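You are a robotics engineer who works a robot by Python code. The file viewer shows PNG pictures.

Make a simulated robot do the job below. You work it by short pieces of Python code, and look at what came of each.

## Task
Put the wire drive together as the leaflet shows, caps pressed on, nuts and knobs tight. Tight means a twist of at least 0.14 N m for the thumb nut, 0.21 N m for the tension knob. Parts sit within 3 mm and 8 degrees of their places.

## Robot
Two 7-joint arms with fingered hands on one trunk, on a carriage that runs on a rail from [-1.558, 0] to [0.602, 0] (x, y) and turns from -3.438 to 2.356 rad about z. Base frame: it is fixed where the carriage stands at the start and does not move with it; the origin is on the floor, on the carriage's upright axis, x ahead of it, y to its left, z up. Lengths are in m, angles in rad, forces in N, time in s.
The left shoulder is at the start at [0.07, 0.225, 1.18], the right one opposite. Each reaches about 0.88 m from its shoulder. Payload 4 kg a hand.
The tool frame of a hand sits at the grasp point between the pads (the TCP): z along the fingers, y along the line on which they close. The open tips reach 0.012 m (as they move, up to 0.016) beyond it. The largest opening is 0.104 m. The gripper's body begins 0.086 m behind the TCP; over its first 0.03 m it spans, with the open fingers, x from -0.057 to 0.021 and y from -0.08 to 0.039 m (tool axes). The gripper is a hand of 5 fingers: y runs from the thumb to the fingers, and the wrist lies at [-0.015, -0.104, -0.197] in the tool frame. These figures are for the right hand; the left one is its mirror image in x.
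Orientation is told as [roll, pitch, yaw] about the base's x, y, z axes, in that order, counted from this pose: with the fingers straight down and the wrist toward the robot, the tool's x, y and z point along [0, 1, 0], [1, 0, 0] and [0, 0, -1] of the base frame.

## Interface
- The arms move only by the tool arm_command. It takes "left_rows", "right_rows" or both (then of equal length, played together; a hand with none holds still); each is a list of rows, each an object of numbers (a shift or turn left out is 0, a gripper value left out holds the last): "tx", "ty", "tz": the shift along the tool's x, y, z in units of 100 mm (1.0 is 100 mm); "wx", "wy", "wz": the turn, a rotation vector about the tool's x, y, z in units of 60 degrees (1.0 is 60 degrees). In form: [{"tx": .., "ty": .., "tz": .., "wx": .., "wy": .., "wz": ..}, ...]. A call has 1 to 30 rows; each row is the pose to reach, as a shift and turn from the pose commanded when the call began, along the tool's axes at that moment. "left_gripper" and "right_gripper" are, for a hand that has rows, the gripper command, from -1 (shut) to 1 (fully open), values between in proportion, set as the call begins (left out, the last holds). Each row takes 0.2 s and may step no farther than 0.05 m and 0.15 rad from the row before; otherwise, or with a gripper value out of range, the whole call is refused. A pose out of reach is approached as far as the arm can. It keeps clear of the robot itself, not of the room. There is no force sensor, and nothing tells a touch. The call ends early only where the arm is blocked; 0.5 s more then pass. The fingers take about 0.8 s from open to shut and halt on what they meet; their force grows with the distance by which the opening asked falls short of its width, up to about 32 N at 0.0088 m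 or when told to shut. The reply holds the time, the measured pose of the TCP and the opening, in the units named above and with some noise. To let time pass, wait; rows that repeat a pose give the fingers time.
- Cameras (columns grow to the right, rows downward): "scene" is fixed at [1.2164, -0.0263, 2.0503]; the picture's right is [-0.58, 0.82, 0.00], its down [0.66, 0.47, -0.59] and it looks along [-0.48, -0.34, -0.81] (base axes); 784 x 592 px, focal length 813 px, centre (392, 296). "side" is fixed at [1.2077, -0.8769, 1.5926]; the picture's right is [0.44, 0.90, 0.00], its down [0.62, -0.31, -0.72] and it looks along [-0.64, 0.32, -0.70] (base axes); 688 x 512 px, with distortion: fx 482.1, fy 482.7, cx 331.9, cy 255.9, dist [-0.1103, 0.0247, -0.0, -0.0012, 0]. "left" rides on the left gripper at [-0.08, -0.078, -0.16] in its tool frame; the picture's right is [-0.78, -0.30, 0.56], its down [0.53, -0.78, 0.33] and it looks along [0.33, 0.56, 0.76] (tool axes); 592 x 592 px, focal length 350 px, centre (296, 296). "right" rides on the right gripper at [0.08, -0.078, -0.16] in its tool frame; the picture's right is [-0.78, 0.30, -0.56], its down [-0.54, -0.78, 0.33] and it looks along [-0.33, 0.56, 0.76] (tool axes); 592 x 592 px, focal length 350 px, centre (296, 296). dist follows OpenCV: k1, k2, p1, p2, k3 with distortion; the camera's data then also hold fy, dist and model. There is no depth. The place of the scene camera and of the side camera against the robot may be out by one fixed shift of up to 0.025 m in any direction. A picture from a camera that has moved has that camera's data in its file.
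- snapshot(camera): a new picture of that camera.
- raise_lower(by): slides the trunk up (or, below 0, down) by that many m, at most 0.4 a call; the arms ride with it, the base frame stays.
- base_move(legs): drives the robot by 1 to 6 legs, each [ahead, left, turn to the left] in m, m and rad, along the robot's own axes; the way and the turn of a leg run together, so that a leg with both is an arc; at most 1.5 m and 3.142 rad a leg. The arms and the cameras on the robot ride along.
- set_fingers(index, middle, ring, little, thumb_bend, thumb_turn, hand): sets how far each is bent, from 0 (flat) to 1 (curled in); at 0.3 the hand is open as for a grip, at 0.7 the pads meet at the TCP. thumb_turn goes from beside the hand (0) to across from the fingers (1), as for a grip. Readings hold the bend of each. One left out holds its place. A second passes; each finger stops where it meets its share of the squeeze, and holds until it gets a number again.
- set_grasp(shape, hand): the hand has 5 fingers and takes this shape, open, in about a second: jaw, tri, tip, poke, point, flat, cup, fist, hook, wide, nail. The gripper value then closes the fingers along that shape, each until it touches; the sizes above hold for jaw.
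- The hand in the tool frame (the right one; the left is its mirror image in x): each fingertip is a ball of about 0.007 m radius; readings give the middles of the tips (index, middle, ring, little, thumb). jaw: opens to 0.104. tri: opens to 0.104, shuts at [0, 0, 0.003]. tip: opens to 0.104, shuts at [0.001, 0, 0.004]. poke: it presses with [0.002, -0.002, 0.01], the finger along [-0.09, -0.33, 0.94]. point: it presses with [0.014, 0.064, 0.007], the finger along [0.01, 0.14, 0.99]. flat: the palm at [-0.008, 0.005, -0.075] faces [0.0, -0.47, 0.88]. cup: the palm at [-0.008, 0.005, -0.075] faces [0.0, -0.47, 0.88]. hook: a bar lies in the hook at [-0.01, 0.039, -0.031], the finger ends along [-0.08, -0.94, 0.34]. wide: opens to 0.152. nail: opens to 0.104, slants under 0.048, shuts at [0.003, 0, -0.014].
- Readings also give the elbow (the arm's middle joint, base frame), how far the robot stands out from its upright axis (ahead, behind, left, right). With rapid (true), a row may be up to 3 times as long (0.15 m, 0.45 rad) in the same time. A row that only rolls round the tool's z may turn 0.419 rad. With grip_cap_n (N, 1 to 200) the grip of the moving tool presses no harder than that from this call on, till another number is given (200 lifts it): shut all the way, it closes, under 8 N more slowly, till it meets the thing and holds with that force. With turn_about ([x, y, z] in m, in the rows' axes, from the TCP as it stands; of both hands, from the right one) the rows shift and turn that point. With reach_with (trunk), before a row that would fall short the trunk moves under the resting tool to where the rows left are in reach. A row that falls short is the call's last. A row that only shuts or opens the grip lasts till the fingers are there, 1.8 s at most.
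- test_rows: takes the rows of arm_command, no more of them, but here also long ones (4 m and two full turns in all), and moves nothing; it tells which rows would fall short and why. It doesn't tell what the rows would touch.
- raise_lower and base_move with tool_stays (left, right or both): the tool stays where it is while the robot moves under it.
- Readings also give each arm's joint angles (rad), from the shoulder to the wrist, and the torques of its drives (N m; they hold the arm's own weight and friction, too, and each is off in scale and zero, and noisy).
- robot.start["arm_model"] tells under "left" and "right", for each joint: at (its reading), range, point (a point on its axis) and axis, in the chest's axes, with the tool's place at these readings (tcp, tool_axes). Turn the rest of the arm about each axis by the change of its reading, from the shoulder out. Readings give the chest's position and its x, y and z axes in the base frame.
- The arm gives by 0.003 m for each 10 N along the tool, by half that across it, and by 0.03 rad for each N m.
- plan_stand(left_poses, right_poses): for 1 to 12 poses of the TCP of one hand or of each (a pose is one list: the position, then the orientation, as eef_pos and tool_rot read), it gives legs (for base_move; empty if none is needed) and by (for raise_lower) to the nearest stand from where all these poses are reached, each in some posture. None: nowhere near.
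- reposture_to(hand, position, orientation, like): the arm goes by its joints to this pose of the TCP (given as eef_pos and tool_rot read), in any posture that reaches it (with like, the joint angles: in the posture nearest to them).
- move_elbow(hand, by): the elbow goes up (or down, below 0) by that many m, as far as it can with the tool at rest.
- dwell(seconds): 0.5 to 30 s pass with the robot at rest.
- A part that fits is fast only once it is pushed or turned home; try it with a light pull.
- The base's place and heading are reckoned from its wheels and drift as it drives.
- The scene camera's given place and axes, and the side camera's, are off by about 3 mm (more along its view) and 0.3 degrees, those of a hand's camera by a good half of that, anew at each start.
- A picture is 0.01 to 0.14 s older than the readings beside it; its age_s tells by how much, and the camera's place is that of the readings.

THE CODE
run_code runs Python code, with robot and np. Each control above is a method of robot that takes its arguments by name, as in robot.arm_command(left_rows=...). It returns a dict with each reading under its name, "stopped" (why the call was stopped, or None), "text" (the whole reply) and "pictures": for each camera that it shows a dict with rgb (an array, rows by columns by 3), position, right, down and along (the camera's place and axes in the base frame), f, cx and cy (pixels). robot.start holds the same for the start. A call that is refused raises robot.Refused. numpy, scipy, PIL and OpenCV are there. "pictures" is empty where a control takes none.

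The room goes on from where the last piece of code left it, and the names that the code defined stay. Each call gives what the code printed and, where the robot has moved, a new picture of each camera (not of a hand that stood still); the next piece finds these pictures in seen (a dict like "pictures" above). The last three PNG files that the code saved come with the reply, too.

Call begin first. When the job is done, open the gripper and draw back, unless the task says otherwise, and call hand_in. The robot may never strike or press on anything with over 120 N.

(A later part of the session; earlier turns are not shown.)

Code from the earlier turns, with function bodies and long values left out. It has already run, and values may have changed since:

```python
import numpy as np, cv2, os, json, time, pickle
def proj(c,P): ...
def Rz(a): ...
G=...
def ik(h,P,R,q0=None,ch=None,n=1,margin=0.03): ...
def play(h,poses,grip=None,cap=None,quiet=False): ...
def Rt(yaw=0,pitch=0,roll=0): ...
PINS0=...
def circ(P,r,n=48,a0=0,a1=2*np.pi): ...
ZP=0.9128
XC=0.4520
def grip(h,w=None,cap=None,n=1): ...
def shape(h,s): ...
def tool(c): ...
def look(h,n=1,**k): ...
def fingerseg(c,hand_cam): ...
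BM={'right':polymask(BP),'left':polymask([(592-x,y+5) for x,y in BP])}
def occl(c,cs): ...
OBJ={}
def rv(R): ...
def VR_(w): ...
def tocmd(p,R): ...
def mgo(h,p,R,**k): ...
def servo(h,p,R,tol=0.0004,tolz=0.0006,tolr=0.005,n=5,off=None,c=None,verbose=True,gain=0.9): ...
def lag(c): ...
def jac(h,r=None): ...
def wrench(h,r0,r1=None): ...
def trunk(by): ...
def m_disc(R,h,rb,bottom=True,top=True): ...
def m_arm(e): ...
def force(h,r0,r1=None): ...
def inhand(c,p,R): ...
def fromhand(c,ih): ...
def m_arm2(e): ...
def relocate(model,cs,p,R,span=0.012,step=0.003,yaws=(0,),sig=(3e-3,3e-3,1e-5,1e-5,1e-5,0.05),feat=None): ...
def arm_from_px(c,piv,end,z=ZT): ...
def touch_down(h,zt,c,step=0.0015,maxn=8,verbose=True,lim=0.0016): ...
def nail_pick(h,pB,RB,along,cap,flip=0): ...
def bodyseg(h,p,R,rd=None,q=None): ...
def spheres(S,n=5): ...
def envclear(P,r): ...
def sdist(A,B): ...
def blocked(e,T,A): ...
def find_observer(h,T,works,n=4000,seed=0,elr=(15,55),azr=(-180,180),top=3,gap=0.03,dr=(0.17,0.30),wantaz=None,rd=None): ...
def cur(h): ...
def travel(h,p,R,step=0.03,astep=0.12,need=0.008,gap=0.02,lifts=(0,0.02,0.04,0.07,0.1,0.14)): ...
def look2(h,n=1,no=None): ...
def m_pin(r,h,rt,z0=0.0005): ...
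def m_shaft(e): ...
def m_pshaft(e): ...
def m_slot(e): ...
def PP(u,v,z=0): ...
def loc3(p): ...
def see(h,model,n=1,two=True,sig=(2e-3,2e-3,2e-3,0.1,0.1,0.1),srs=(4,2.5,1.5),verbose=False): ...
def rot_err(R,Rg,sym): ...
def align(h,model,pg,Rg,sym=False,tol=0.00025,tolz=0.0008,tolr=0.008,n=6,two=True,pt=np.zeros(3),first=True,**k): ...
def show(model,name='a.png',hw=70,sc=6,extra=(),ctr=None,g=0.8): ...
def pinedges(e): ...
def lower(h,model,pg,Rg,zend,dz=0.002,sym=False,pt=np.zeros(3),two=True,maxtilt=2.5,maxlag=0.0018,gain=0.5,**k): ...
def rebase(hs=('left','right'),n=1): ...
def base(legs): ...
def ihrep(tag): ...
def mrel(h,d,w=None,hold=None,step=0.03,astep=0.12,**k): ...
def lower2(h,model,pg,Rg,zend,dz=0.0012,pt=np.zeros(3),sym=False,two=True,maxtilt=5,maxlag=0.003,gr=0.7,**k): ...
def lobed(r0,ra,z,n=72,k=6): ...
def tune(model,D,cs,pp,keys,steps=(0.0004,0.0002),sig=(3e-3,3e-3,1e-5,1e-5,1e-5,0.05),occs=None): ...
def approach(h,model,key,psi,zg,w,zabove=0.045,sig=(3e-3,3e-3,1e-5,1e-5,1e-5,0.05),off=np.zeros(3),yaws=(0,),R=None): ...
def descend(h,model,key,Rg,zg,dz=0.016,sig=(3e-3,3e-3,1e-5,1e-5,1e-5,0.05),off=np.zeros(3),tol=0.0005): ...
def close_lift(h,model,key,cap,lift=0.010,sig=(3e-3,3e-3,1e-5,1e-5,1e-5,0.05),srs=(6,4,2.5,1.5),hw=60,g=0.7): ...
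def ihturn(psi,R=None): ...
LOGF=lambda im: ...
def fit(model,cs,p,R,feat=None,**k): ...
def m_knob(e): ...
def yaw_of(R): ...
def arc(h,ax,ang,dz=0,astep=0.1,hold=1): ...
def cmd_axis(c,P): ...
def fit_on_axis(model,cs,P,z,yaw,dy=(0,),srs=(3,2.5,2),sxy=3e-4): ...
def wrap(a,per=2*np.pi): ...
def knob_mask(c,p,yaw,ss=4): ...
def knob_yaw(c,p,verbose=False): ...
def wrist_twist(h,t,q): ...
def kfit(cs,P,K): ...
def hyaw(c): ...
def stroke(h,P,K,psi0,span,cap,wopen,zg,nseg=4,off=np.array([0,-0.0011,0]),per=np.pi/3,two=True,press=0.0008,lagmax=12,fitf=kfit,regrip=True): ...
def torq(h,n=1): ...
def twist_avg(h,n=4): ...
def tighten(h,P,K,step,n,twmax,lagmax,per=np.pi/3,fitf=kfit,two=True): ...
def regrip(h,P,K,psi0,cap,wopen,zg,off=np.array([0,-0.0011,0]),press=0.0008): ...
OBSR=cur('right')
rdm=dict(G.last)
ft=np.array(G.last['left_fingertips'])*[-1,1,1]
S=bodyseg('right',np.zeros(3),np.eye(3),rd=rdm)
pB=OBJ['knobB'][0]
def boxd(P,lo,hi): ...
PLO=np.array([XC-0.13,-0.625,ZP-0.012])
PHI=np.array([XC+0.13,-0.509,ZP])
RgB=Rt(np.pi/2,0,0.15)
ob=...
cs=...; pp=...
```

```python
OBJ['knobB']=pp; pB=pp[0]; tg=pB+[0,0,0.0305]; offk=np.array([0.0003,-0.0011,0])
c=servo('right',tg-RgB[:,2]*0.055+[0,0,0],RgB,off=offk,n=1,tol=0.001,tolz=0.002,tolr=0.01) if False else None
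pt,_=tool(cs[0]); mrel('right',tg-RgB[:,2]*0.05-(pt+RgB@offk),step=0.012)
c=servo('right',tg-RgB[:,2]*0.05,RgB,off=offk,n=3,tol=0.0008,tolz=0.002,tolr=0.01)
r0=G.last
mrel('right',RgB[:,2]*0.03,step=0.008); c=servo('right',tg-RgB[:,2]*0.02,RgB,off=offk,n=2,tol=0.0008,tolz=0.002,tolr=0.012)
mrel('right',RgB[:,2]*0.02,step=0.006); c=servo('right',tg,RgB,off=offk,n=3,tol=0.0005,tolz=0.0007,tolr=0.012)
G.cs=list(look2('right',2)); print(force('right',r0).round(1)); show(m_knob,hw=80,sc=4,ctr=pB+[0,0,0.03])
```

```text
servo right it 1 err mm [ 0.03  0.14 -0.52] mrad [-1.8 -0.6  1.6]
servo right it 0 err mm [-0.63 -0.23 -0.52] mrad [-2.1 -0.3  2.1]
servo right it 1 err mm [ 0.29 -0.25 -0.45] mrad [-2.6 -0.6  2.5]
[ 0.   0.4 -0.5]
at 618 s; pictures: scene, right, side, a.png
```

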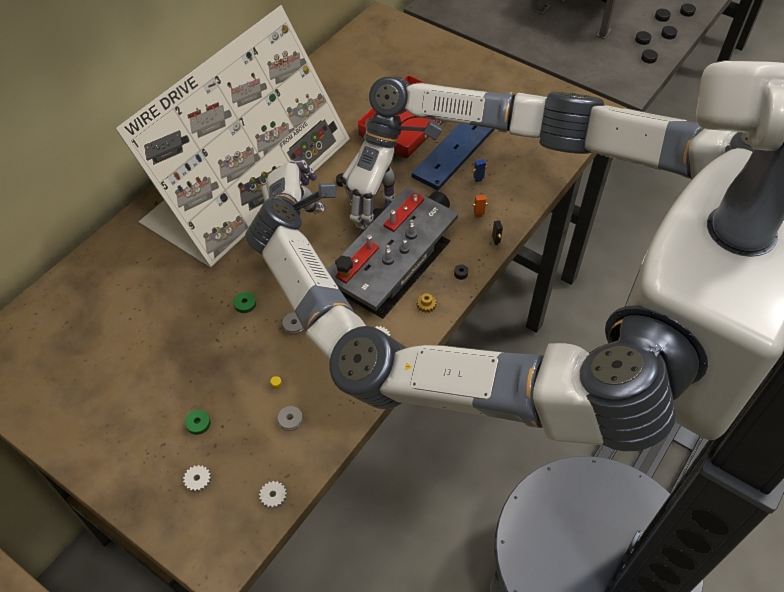

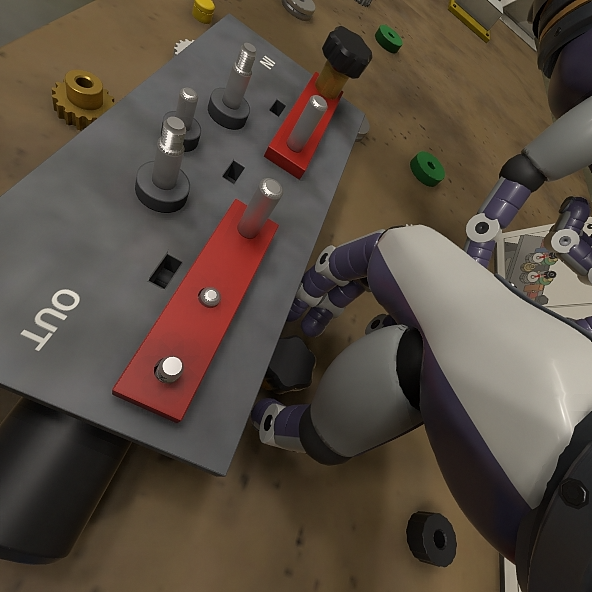

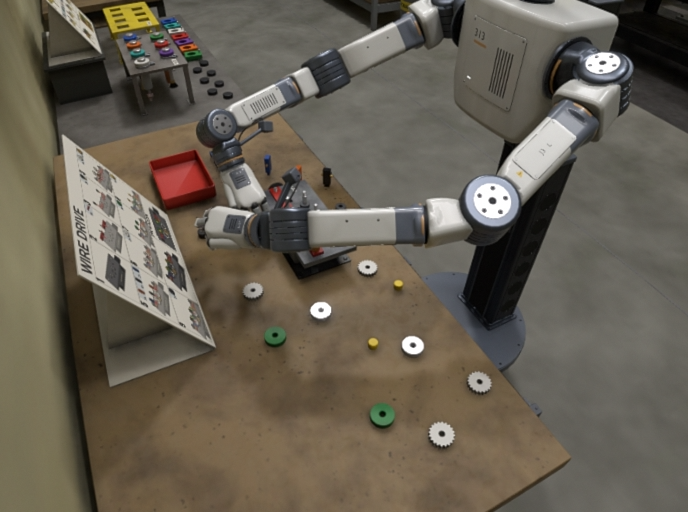

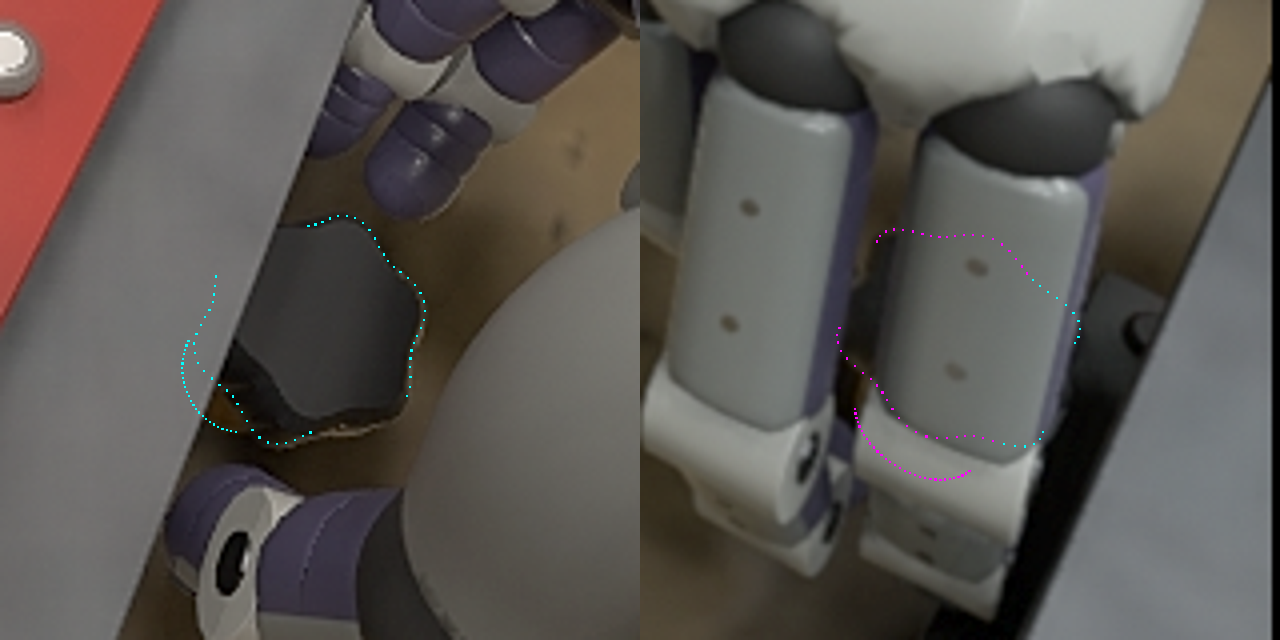

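```python
c=G.cs[0]; G.IH=inhand(c,*OBJ['knobB'])
grip('right',None,cap=12); play('right',[G.cmd['right']]*3); print(G.last['right_gripper_width'],np.array(G.last['right_fingertips'])[[0,1,4]].tolist())
mrel('right',[0,-0.001,0.006],step=0.003); mrel('right',[0,-0.007,0.03],step=0.008); print(G.last['right_gripper_width'])
mrel('right',[0,0,0.04],step=0.012)
pp=see('right',m_knob,n=2,two=True,srs=(8,5,3,2,1.5),sig=(2e-3,2e-3,2e-3,0.1,0.1,0.1),verbose=True); print(G.last['right_gripper_width'],G.IH[0]*1000)
show(m_knob,hw=70,sc=5,ctr=pp[0]+[0,0,0.018])
```

```text
0.021 [[0.0087, 0.0165, 0.0042], [-0.0084, 0.0175, 0.0044], [-0.0001, -0.0204, 0.0024]]
0.0209
fit p [ 0.387  -0.6521  0.9258] rv deg [ 0.1  -5.92  1.49] n/med [(20, 0.42), (11, 0.17)]
0.0209 [-4.5415 -0.8408 30.9623]
at 624 s; pictures: scene, right, side, a.png
```

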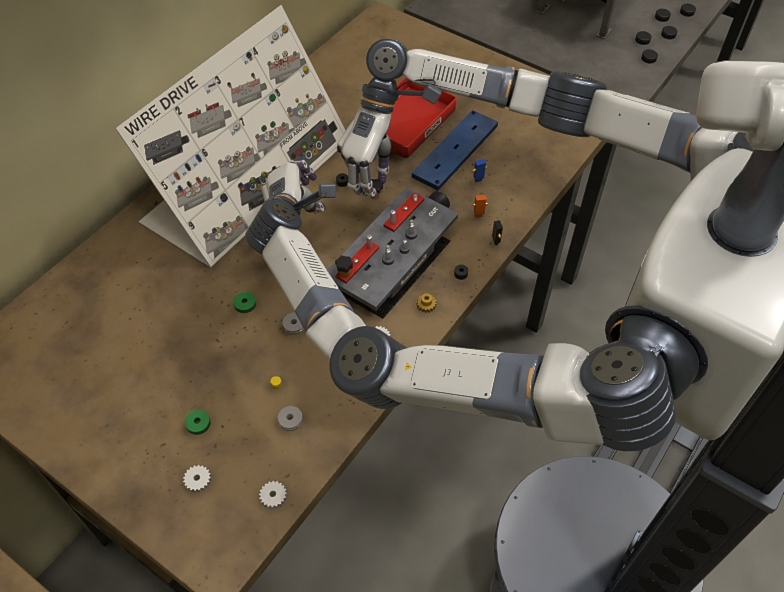

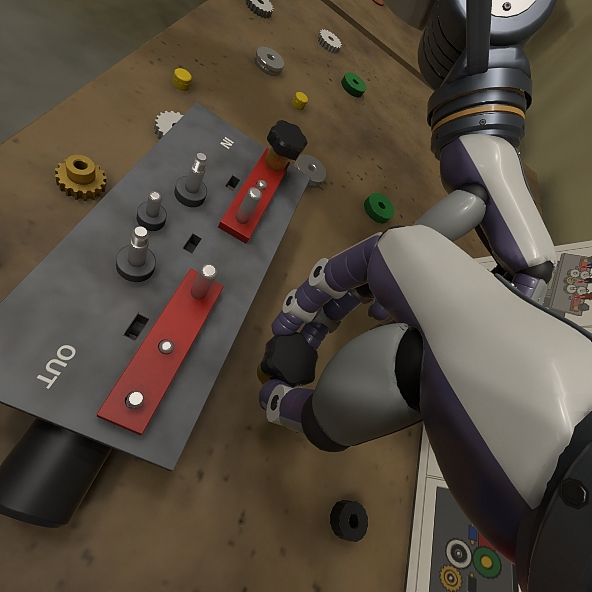

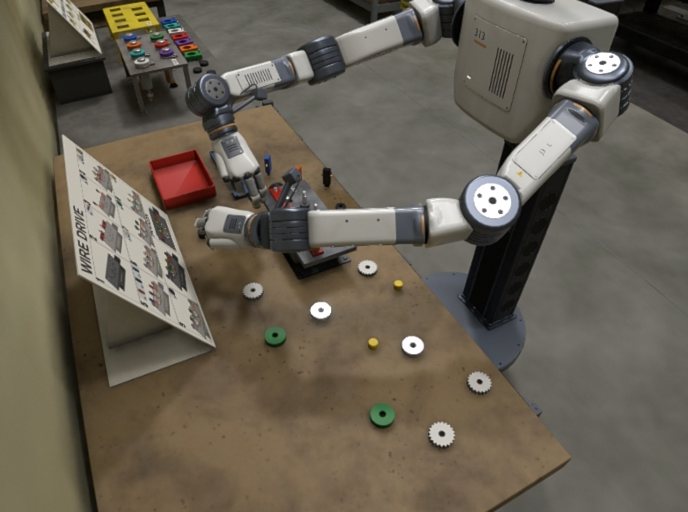

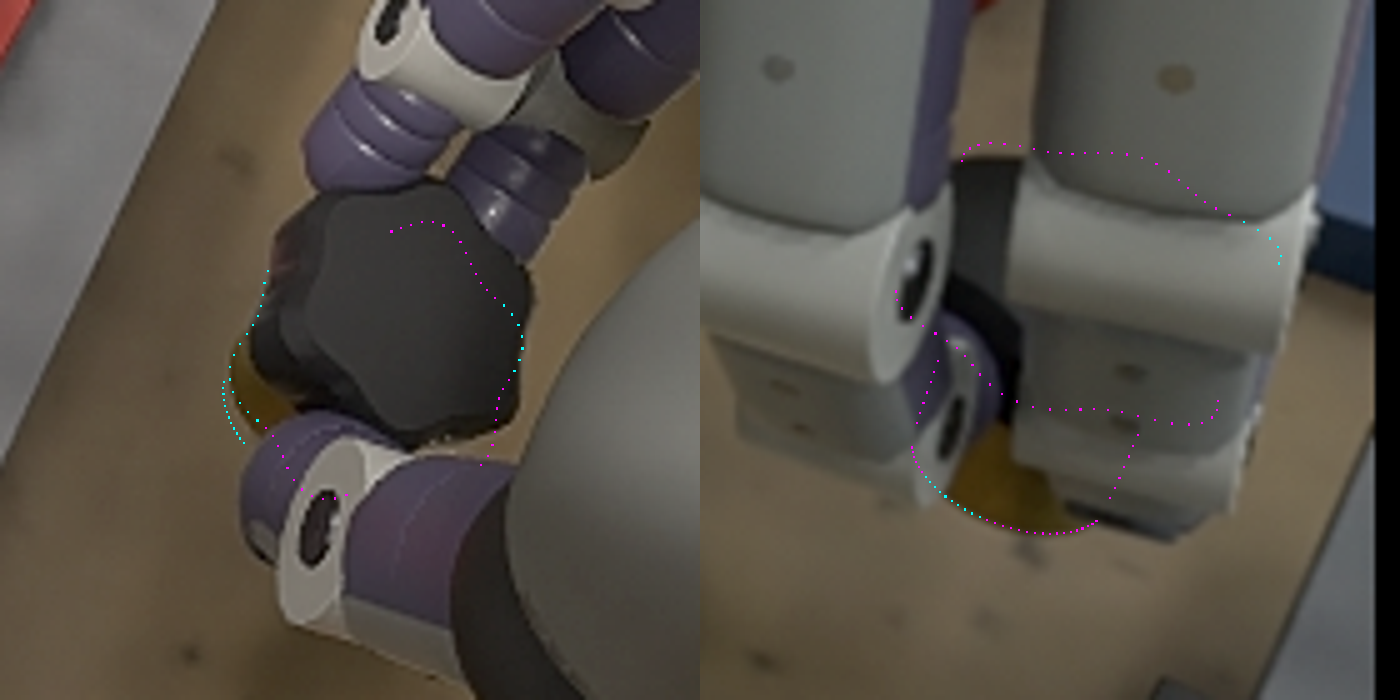

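```python
STO=PP(-107.8,-20.55); IH0=inhand(c,*OBJ['knobB']); G.IH=IH0
mrel('right',[0,0,0.025],step=0.012)
Rh=Rt(1.2,0,0.15); ph=STO+[0,0,0.034]-Rh@IH0[0]
travel('right',ph+[0,0,0.03],Rh,step=0.02,astep=0.08)
Mx=np.diag([-1.,1,1]); OBSL=(np.array([2*XC-OBSR[0][0],OBSR[0][1],OBSR[0][2]]),Mx@OBSR[1]@Mx); print(OBSL[0],np.linalg.det(OBSL[1]))
shape('left','nail'); grip('left',0.032)
travel('left',*OBSL)
mrel('right',[0,0,-0.03],step=0.01)
cs=list(look2('right',2)); p0,R0_=fromhand(cs[0],IH0); res=[]
for dy in np.radians([0,15,30,45]):
    pp=fit(m_knob,cs,p0,R0_@Rz(dy),sig=(2e-3,2e-3,2e-3,0.1,0.1,0.2),srs=(8,5,3,2,1.5)); res.append((sum(a*np.exp(-(b/0.4)**2) for a,b in G.fitq),pp))
pp=max(res,key=lambda x:x[0])[1]; G.IH=inhand(cs[0],*pp); G.pp=pp; G.cs=cs; print(loc3(pp[0]),G.IH[0]*1000)
show(m_knob,hw=70,sc=5,ctr=pp[0]+[0,0,0.012])
```

```text
[ 0.428  -0.7088  0.9403] 0.9999999999999977
fit p [ 0.3447 -0.5963  0.9479] rv deg [ -0.43   2.78 -15.29] n/med [(39, 0.43), (64, 0.19)]
fit p [ 0.3433 -0.5958  0.9466] rv deg [ 3.03 -2.44  1.28] n/med [(37, 0.4), (62, 0.26)]
fit p [ 0.3434 -0.5958  0.9466] rv deg [ 3.05 -2.45  3.01] n/med [(35, 0.41), (62, 0.25)]
fit p [ 0.3446 -0.5963  0.9478] rv deg [ 2.19  1.91 43.81] n/med [(38, 0.51), (64, 0.2)]
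[-107.28  -25.77   35.06] [-4.869  -0.7208 29.2022]
at 633 s; pictures: scene, right, left, side, a.png
```

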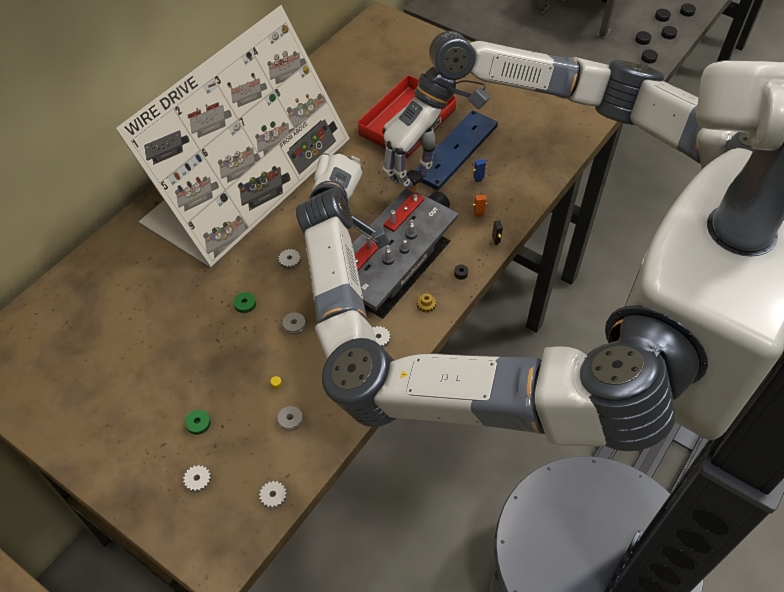

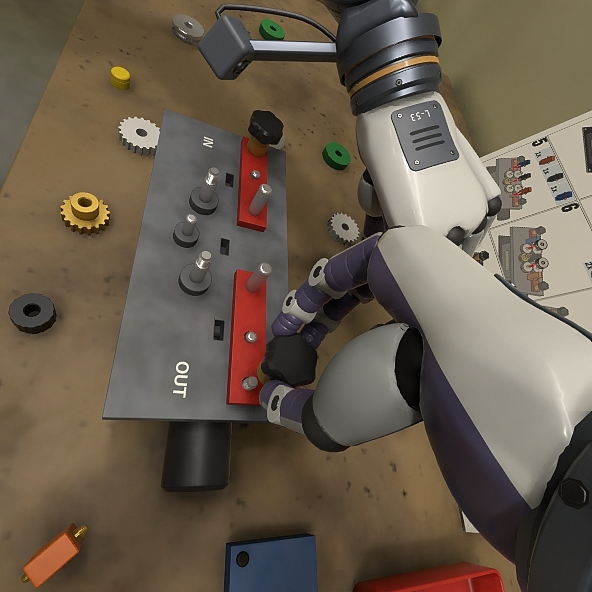

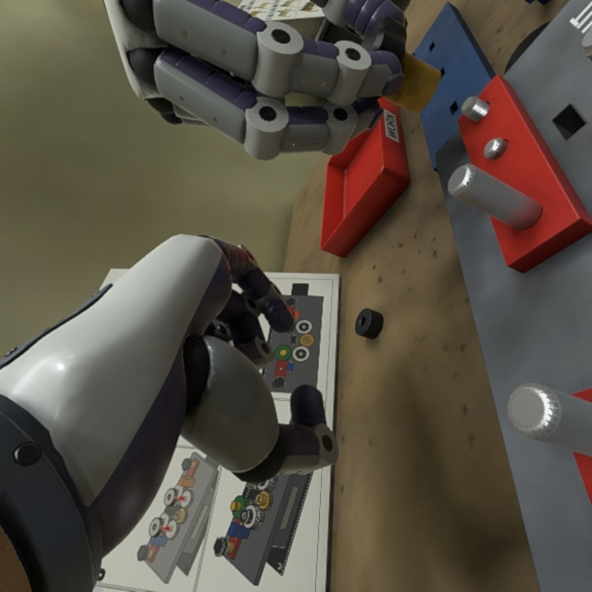

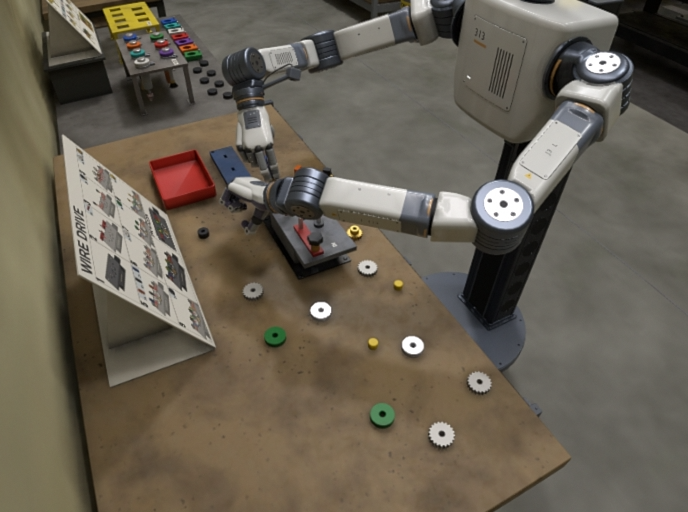

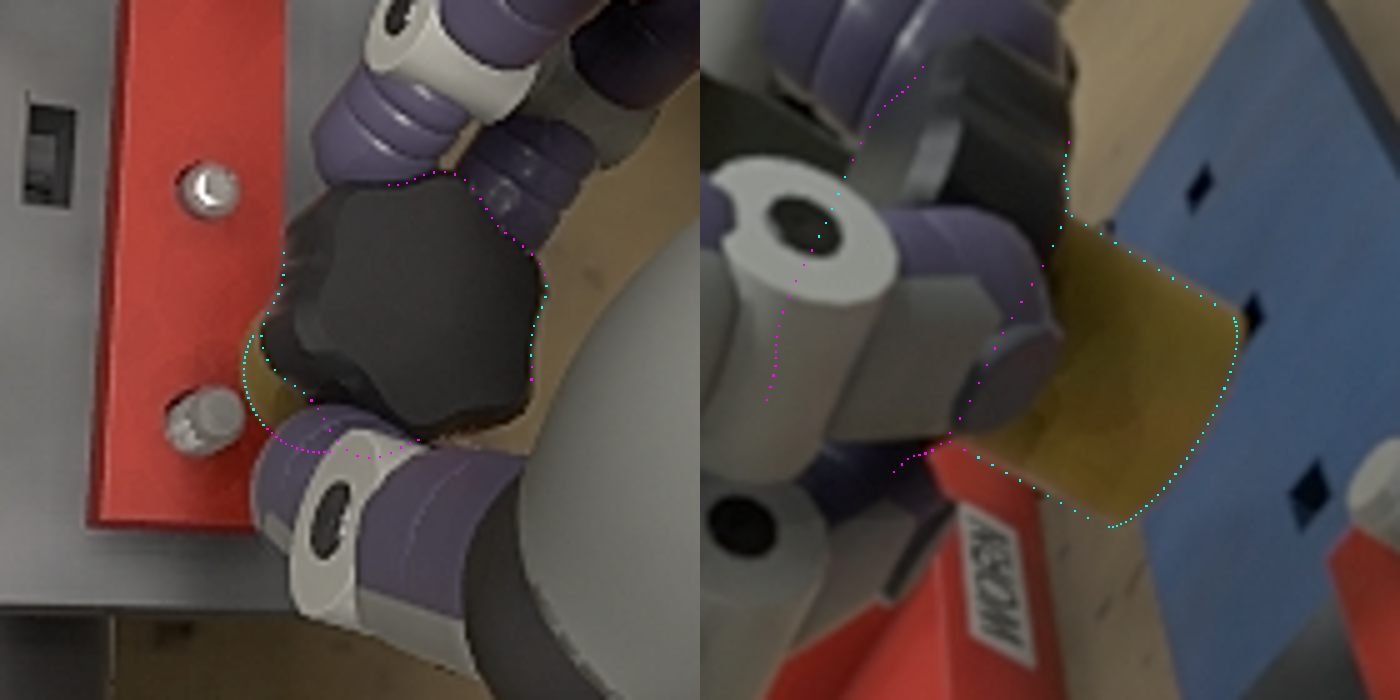

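```python
s=open('lib10.py').read()
eo=s[s.index('def edge_obs'):s.index('def fit(')].replace("ok&=~occ[ui[:,1],ui[:,0]]","ok&=~isocc(c,occ,ui,P)")
ov=s[s.index('def overlay'):].replace("for a in uv:","for a,Pw in zip(uv,p+P@R.T):").replace("if oc[i[1],i[0]] else","if isocc(c,oc,i[None],Pw[None])[0] else")
src='''
def isocc(c,occ,ui,P):
    o=occ[ui[:,1],ui[:,0]]
    return o if occ.dtype==bool else o<np.linalg.norm(P-c['position'],axis=1)+0.001
def segdepth(c,S,m,pad=0.001):
    L=[]
    for a,b,r in S:
        for s in np.linspace(0,1,10):
            P=a+(b-a)*s; z=(P-c['position'])@c['along']
            if z>0.03:
                uv=proj(c,P); d=np.linalg.norm(P-c['position'])
                if np.abs(uv).max()<2000: L.append((d,tuple(int(v) for v in np.round(uv)),int((r+pad)*c['f']/z*(d/z)**0.5+1)))
    t=np.full((592,592),9,np.float32)
    for d,uv,r in sorted(L,key=lambda x:-x[0]): cv2.circle(t,uv,r,float(d),-1)
    return np.minimum(m,t)
G.occS=[]
def occl(c,cs):
    m=np.full((592,592),9,np.float32); m[BM[c['cam']]]=0; m=segdepth(c,fingerseg(c,c),m)
    for o in cs:
        if o['cam']!=c['cam'] and o['rd']['time']==c['rd']['time']: m=segdepth(c,fingerseg(c,o),m)
    if G.occS: m=segdepth(c,G.occS,m,0.0005)
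    return m
'''+eo+ov
open('lib23.py','w').write(src); exec(src)
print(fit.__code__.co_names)
for psi in(0.5,-0.8,-1.0,-1.2):
    R=Rt(psi,0,0.15); p=STO+[0,0,0.012]-R@G.IH[0]; q=ik('right',*tocmd(p,R))[0]
    print(psi,round(q[0],4),q[1].round(2),sdist(spheres(bodyseg('right',p,R,q=q[1])),spheres(bodyseg('left',*cur('left'),q=G.last['left_joint angles']))).round(3))
R=Rt(0.45,0,0.15); travel('right',STO+[0,0,0.024]-R@G.IH[0],R,step=0.01,astep=0.08,need=-0.02,lifts=(0.003,))
pp=see('right',m_knob,n=2,verbose=True); print(G.IH[0]*1000)
show(m_knob,hw=70,sc=5,ctr=pp[0]+[0,0,0.012])
```

```text
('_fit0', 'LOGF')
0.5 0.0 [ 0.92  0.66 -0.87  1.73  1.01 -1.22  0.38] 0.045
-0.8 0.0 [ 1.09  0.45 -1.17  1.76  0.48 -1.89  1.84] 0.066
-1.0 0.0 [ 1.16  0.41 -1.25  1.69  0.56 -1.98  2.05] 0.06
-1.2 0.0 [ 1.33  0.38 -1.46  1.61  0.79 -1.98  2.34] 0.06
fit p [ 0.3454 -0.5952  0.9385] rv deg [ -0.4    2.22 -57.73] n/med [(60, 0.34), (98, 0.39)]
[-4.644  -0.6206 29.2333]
at 635 s; pictures: scene, right, side, a.png
```

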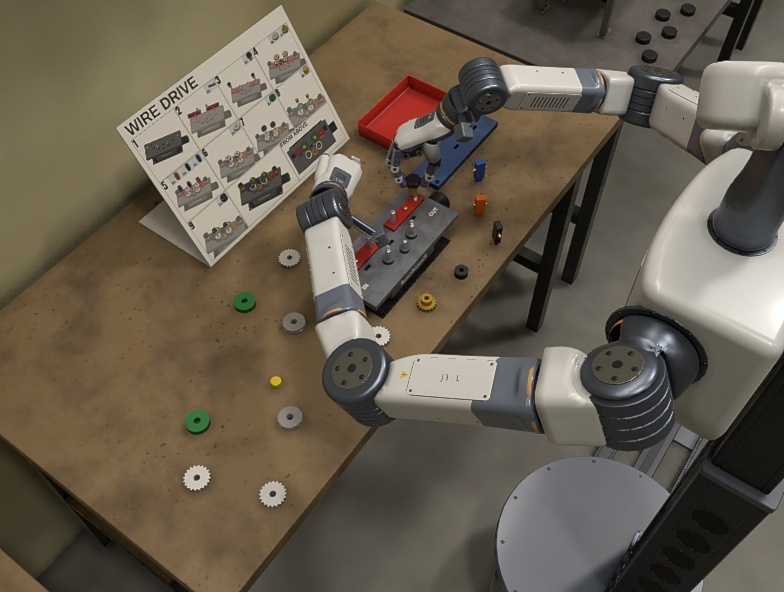

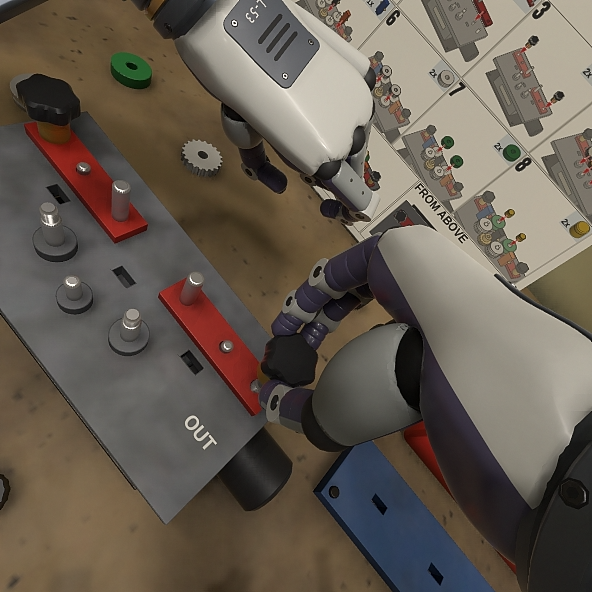

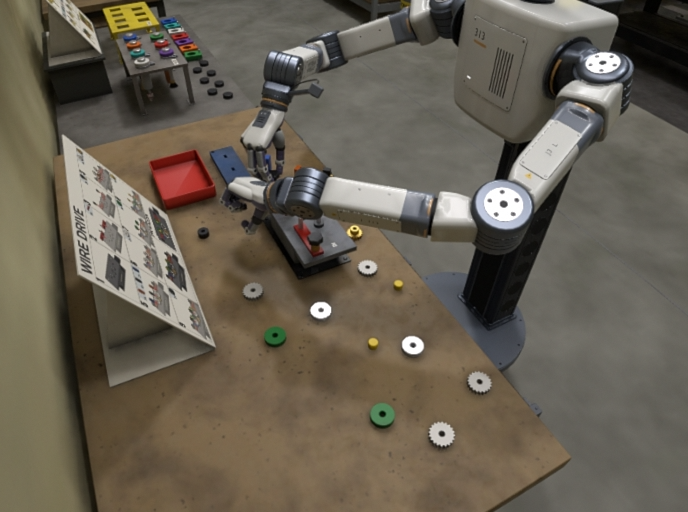

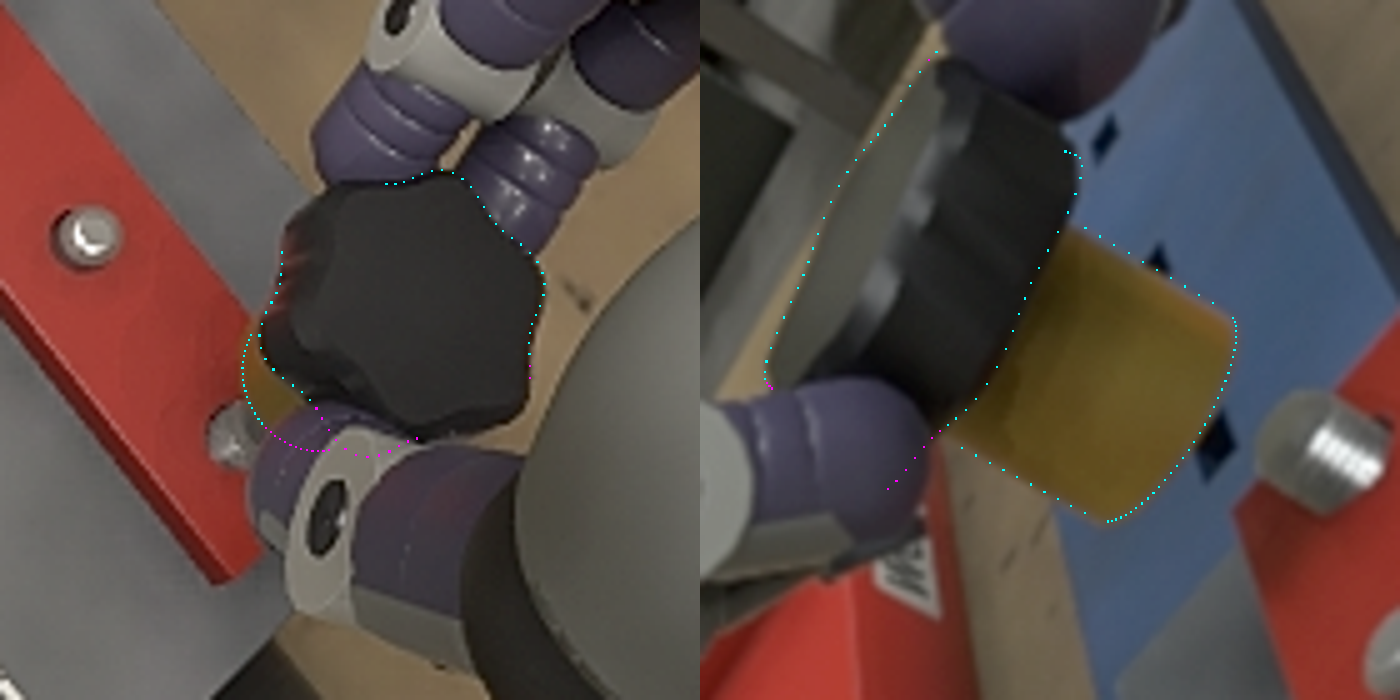

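```python
ok=align('right',m_knob,STO+[0,0,0.0185],np.eye(3),sym=True,first=False,tolr=0.012); print(ok)
show(m_knob,hw=60,sc=6,ctr=G.pp[0]+[0,0,0.005],extra=[circ(STO+[0,0,0.0155],0.0033,32),circ(STO+[0,0,0.0075],0.004,32)])
```

```text
at [-106.64  -24.74   25.65] err [ 1.16 -4.19  7.15] deg [ 1.66  1.52 -0.  ] [(60, 0.34), (98, 0.39)] w 0.0208
  at [-107.42  -19.99   17.92] err [ 0.38  0.56 -0.58] deg [ 0.7  -0.37 -0.  ] [(61, 0.31), (90, 0.42)] w 0.0208
  at [-107.88  -20.36   18.41] err [-0.08  0.19 -0.09] deg [-0.3  -0.07  0.  ] [(60, 0.38), (98, 0.51)] w 0.0208
True
at 636 s; pictures: scene, right, side, a.png
```

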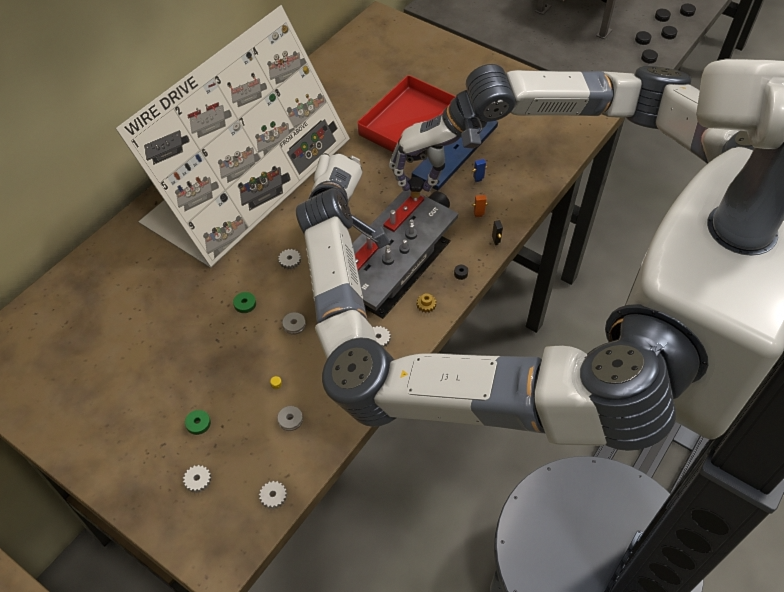

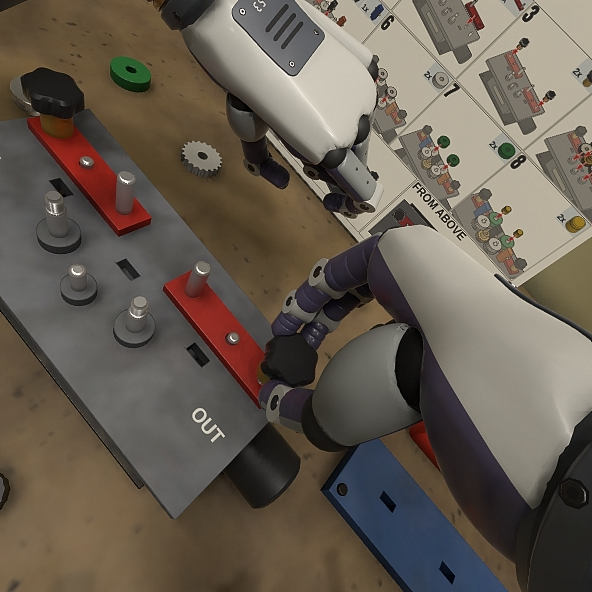

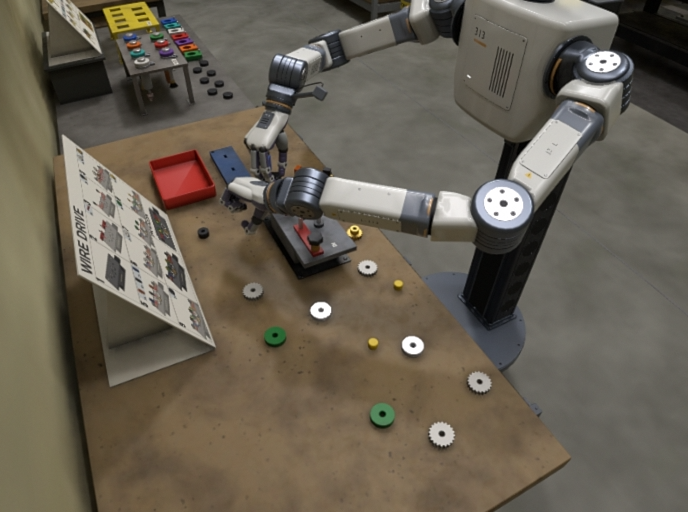

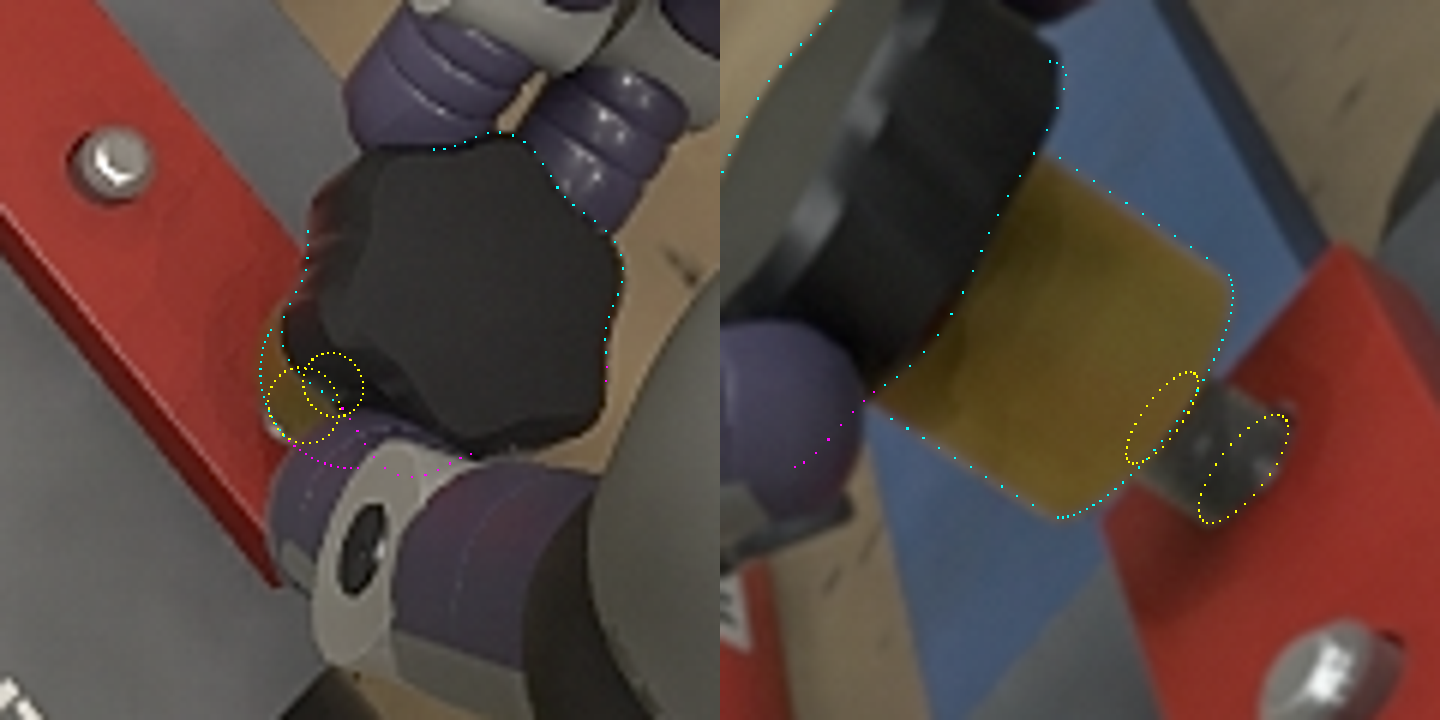

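```python
print(lower('right',m_knob,STO,np.eye(3),10.6,dz=0.0013,sym=True,maxlag=0.0012))
show(m_knob,hw=60,sc=6,ctr=G.pp[0]+[0,0,0.012])
```

```text
at [-107.81  -19.94   17.18] lag 0.07 deg [ 0.54  0.13 -0.  ] [(62, 0.36), (96, 0.36)] w 0.0208 F [ 0.6 -0.9 -0.8]
  at [-108.61  -20.58   15.8 ] lag -0.00 deg [ 0.6   0.47 -0.  ] [(62, 0.3), (98, 0.47)] w 0.0208 F [ 0.1 -0.1 -0.1]
  at [-108.2   -20.22   14.35] lag -0.15 deg [ 0.25  0.78 -0.  ] [(60, 0.31), (95, 0.39)] w 0.0208 F [ 0.7 -0.1 -0.3]
  at [-108.44  -20.64   12.55] lag -0.66 deg [ 0.45  2.35 -0.  ] [(61, 0.28), (97, 0.35)] w 0.0208 F [ 0.4 -0.4  0.8]
  at [-108.42  -20.58   12.57] lag 0.66 deg [ 0.45  2.32 -0.  ] [(60, 0.21), (98, 0.37)] w 0.0208 F [ 0.5 -0.5 -0.4]
  at [-108.34  -20.61   12.58] lag 1.97 deg [ 0.01  2.25 -0.  ] [(55, 0.28), (99, 0.42)] w 0.0208 F [ 1.7  0.7 -2.2]
lag
at 639 s; pictures: scene, right, side, a.png
```

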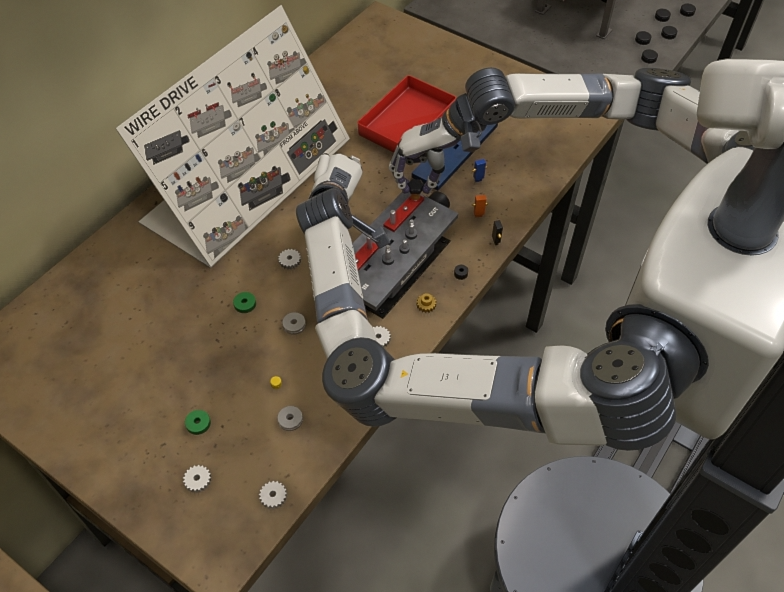

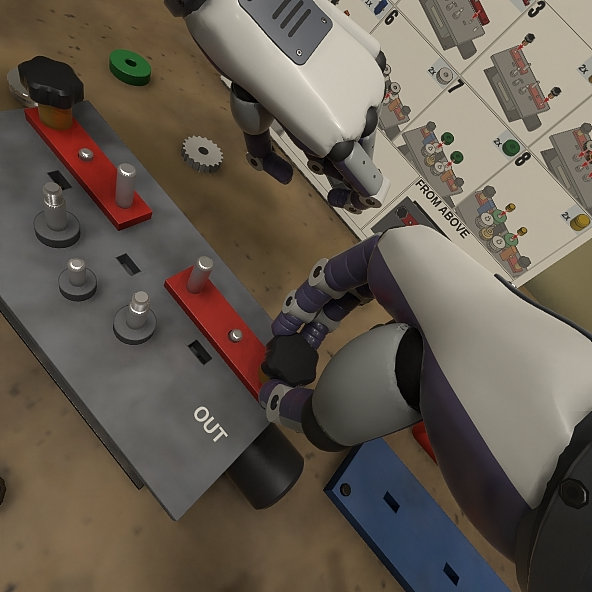

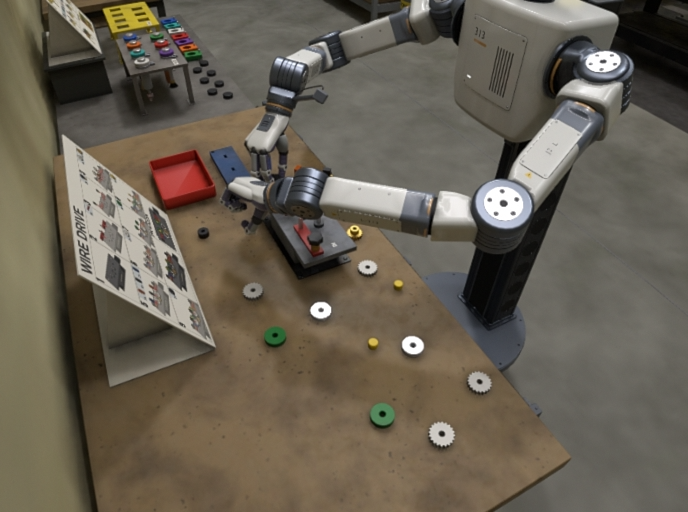

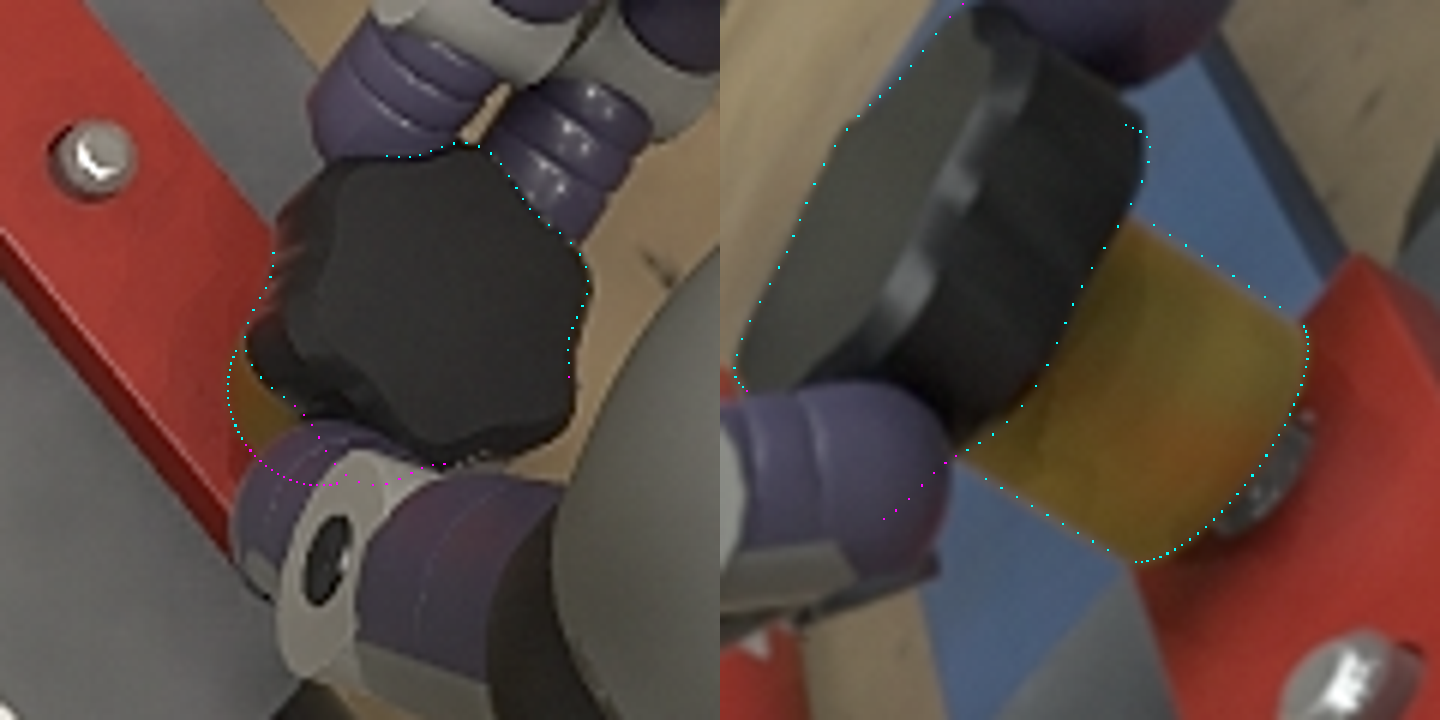

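```python
K2=dict(z=G.pp[0][2],yaw=yaw_of(G.pp[1]))
mrel('right',[0,0,0.0007]); c=look('right'); G.ax=cmd_axis(c,STO); print(lag(c))
rows,st=stroke('right',STO,K2,psi0=None,span=1.5,cap=12,wopen=0.042,zg=0.0304,nseg=4,regrip=False); print(st)
pp=fit(m_knob,G.cs,*G.pp,sig=(1e-3,1e-3,1e-3,0.05,0.05,0.1))
show(m_knob,hw=60,sc=6,ctr=G.pp[0]+[0,0,0.012])
```

```text
(array([ 0.3336, -3.6198,  1.8293]), array([ 0.5999,  2.0631, -0.187 ]))
  start psi 26 knob -58 [-107.69  -20.63   12.62] twist -0.149
   hand -21 lag 0.2 q 0.44 [-107.57  -20.67   12.87] w 0.0224 twist -0.046 [-0.66  0.48  0.02] armlag [ 0.6 -3.6  2.1] [-2. -1.  2.]
   hand -43 lag -0.5 q 0.45 [-107.71  -20.87   12.6 ] w 0.0209 twist -0.078 [-0.59  0.05 -0.04] armlag [ 0.4 -3.4  2.4] [-4. -5.  1.]
   hand -64 lag -0.2 q 0.50 [-107.59  -20.75   12.58] w 0.0225 twist -0.045 [-0.44 -0.3  -0.05] armlag [ 0.5 -3.2  1.8] [ 1. -4.  2.]
   hand -86 lag 0.9 q 0.33 [-107.43  -20.9    12.58] w 0.022 twist -0.083 [ 0.44 -0.85 -0.21] armlag [ 1.1 -3.2  1.8] [-5.  5. -3.]
False
fit p [ 0.3444 -0.5915  0.9254] rv deg [ -0.24   0.58 -21.4 ] n/med [(55, 0.21), (60, 0.26)]
at 645 s; pictures: scene, right, side, a.png
```

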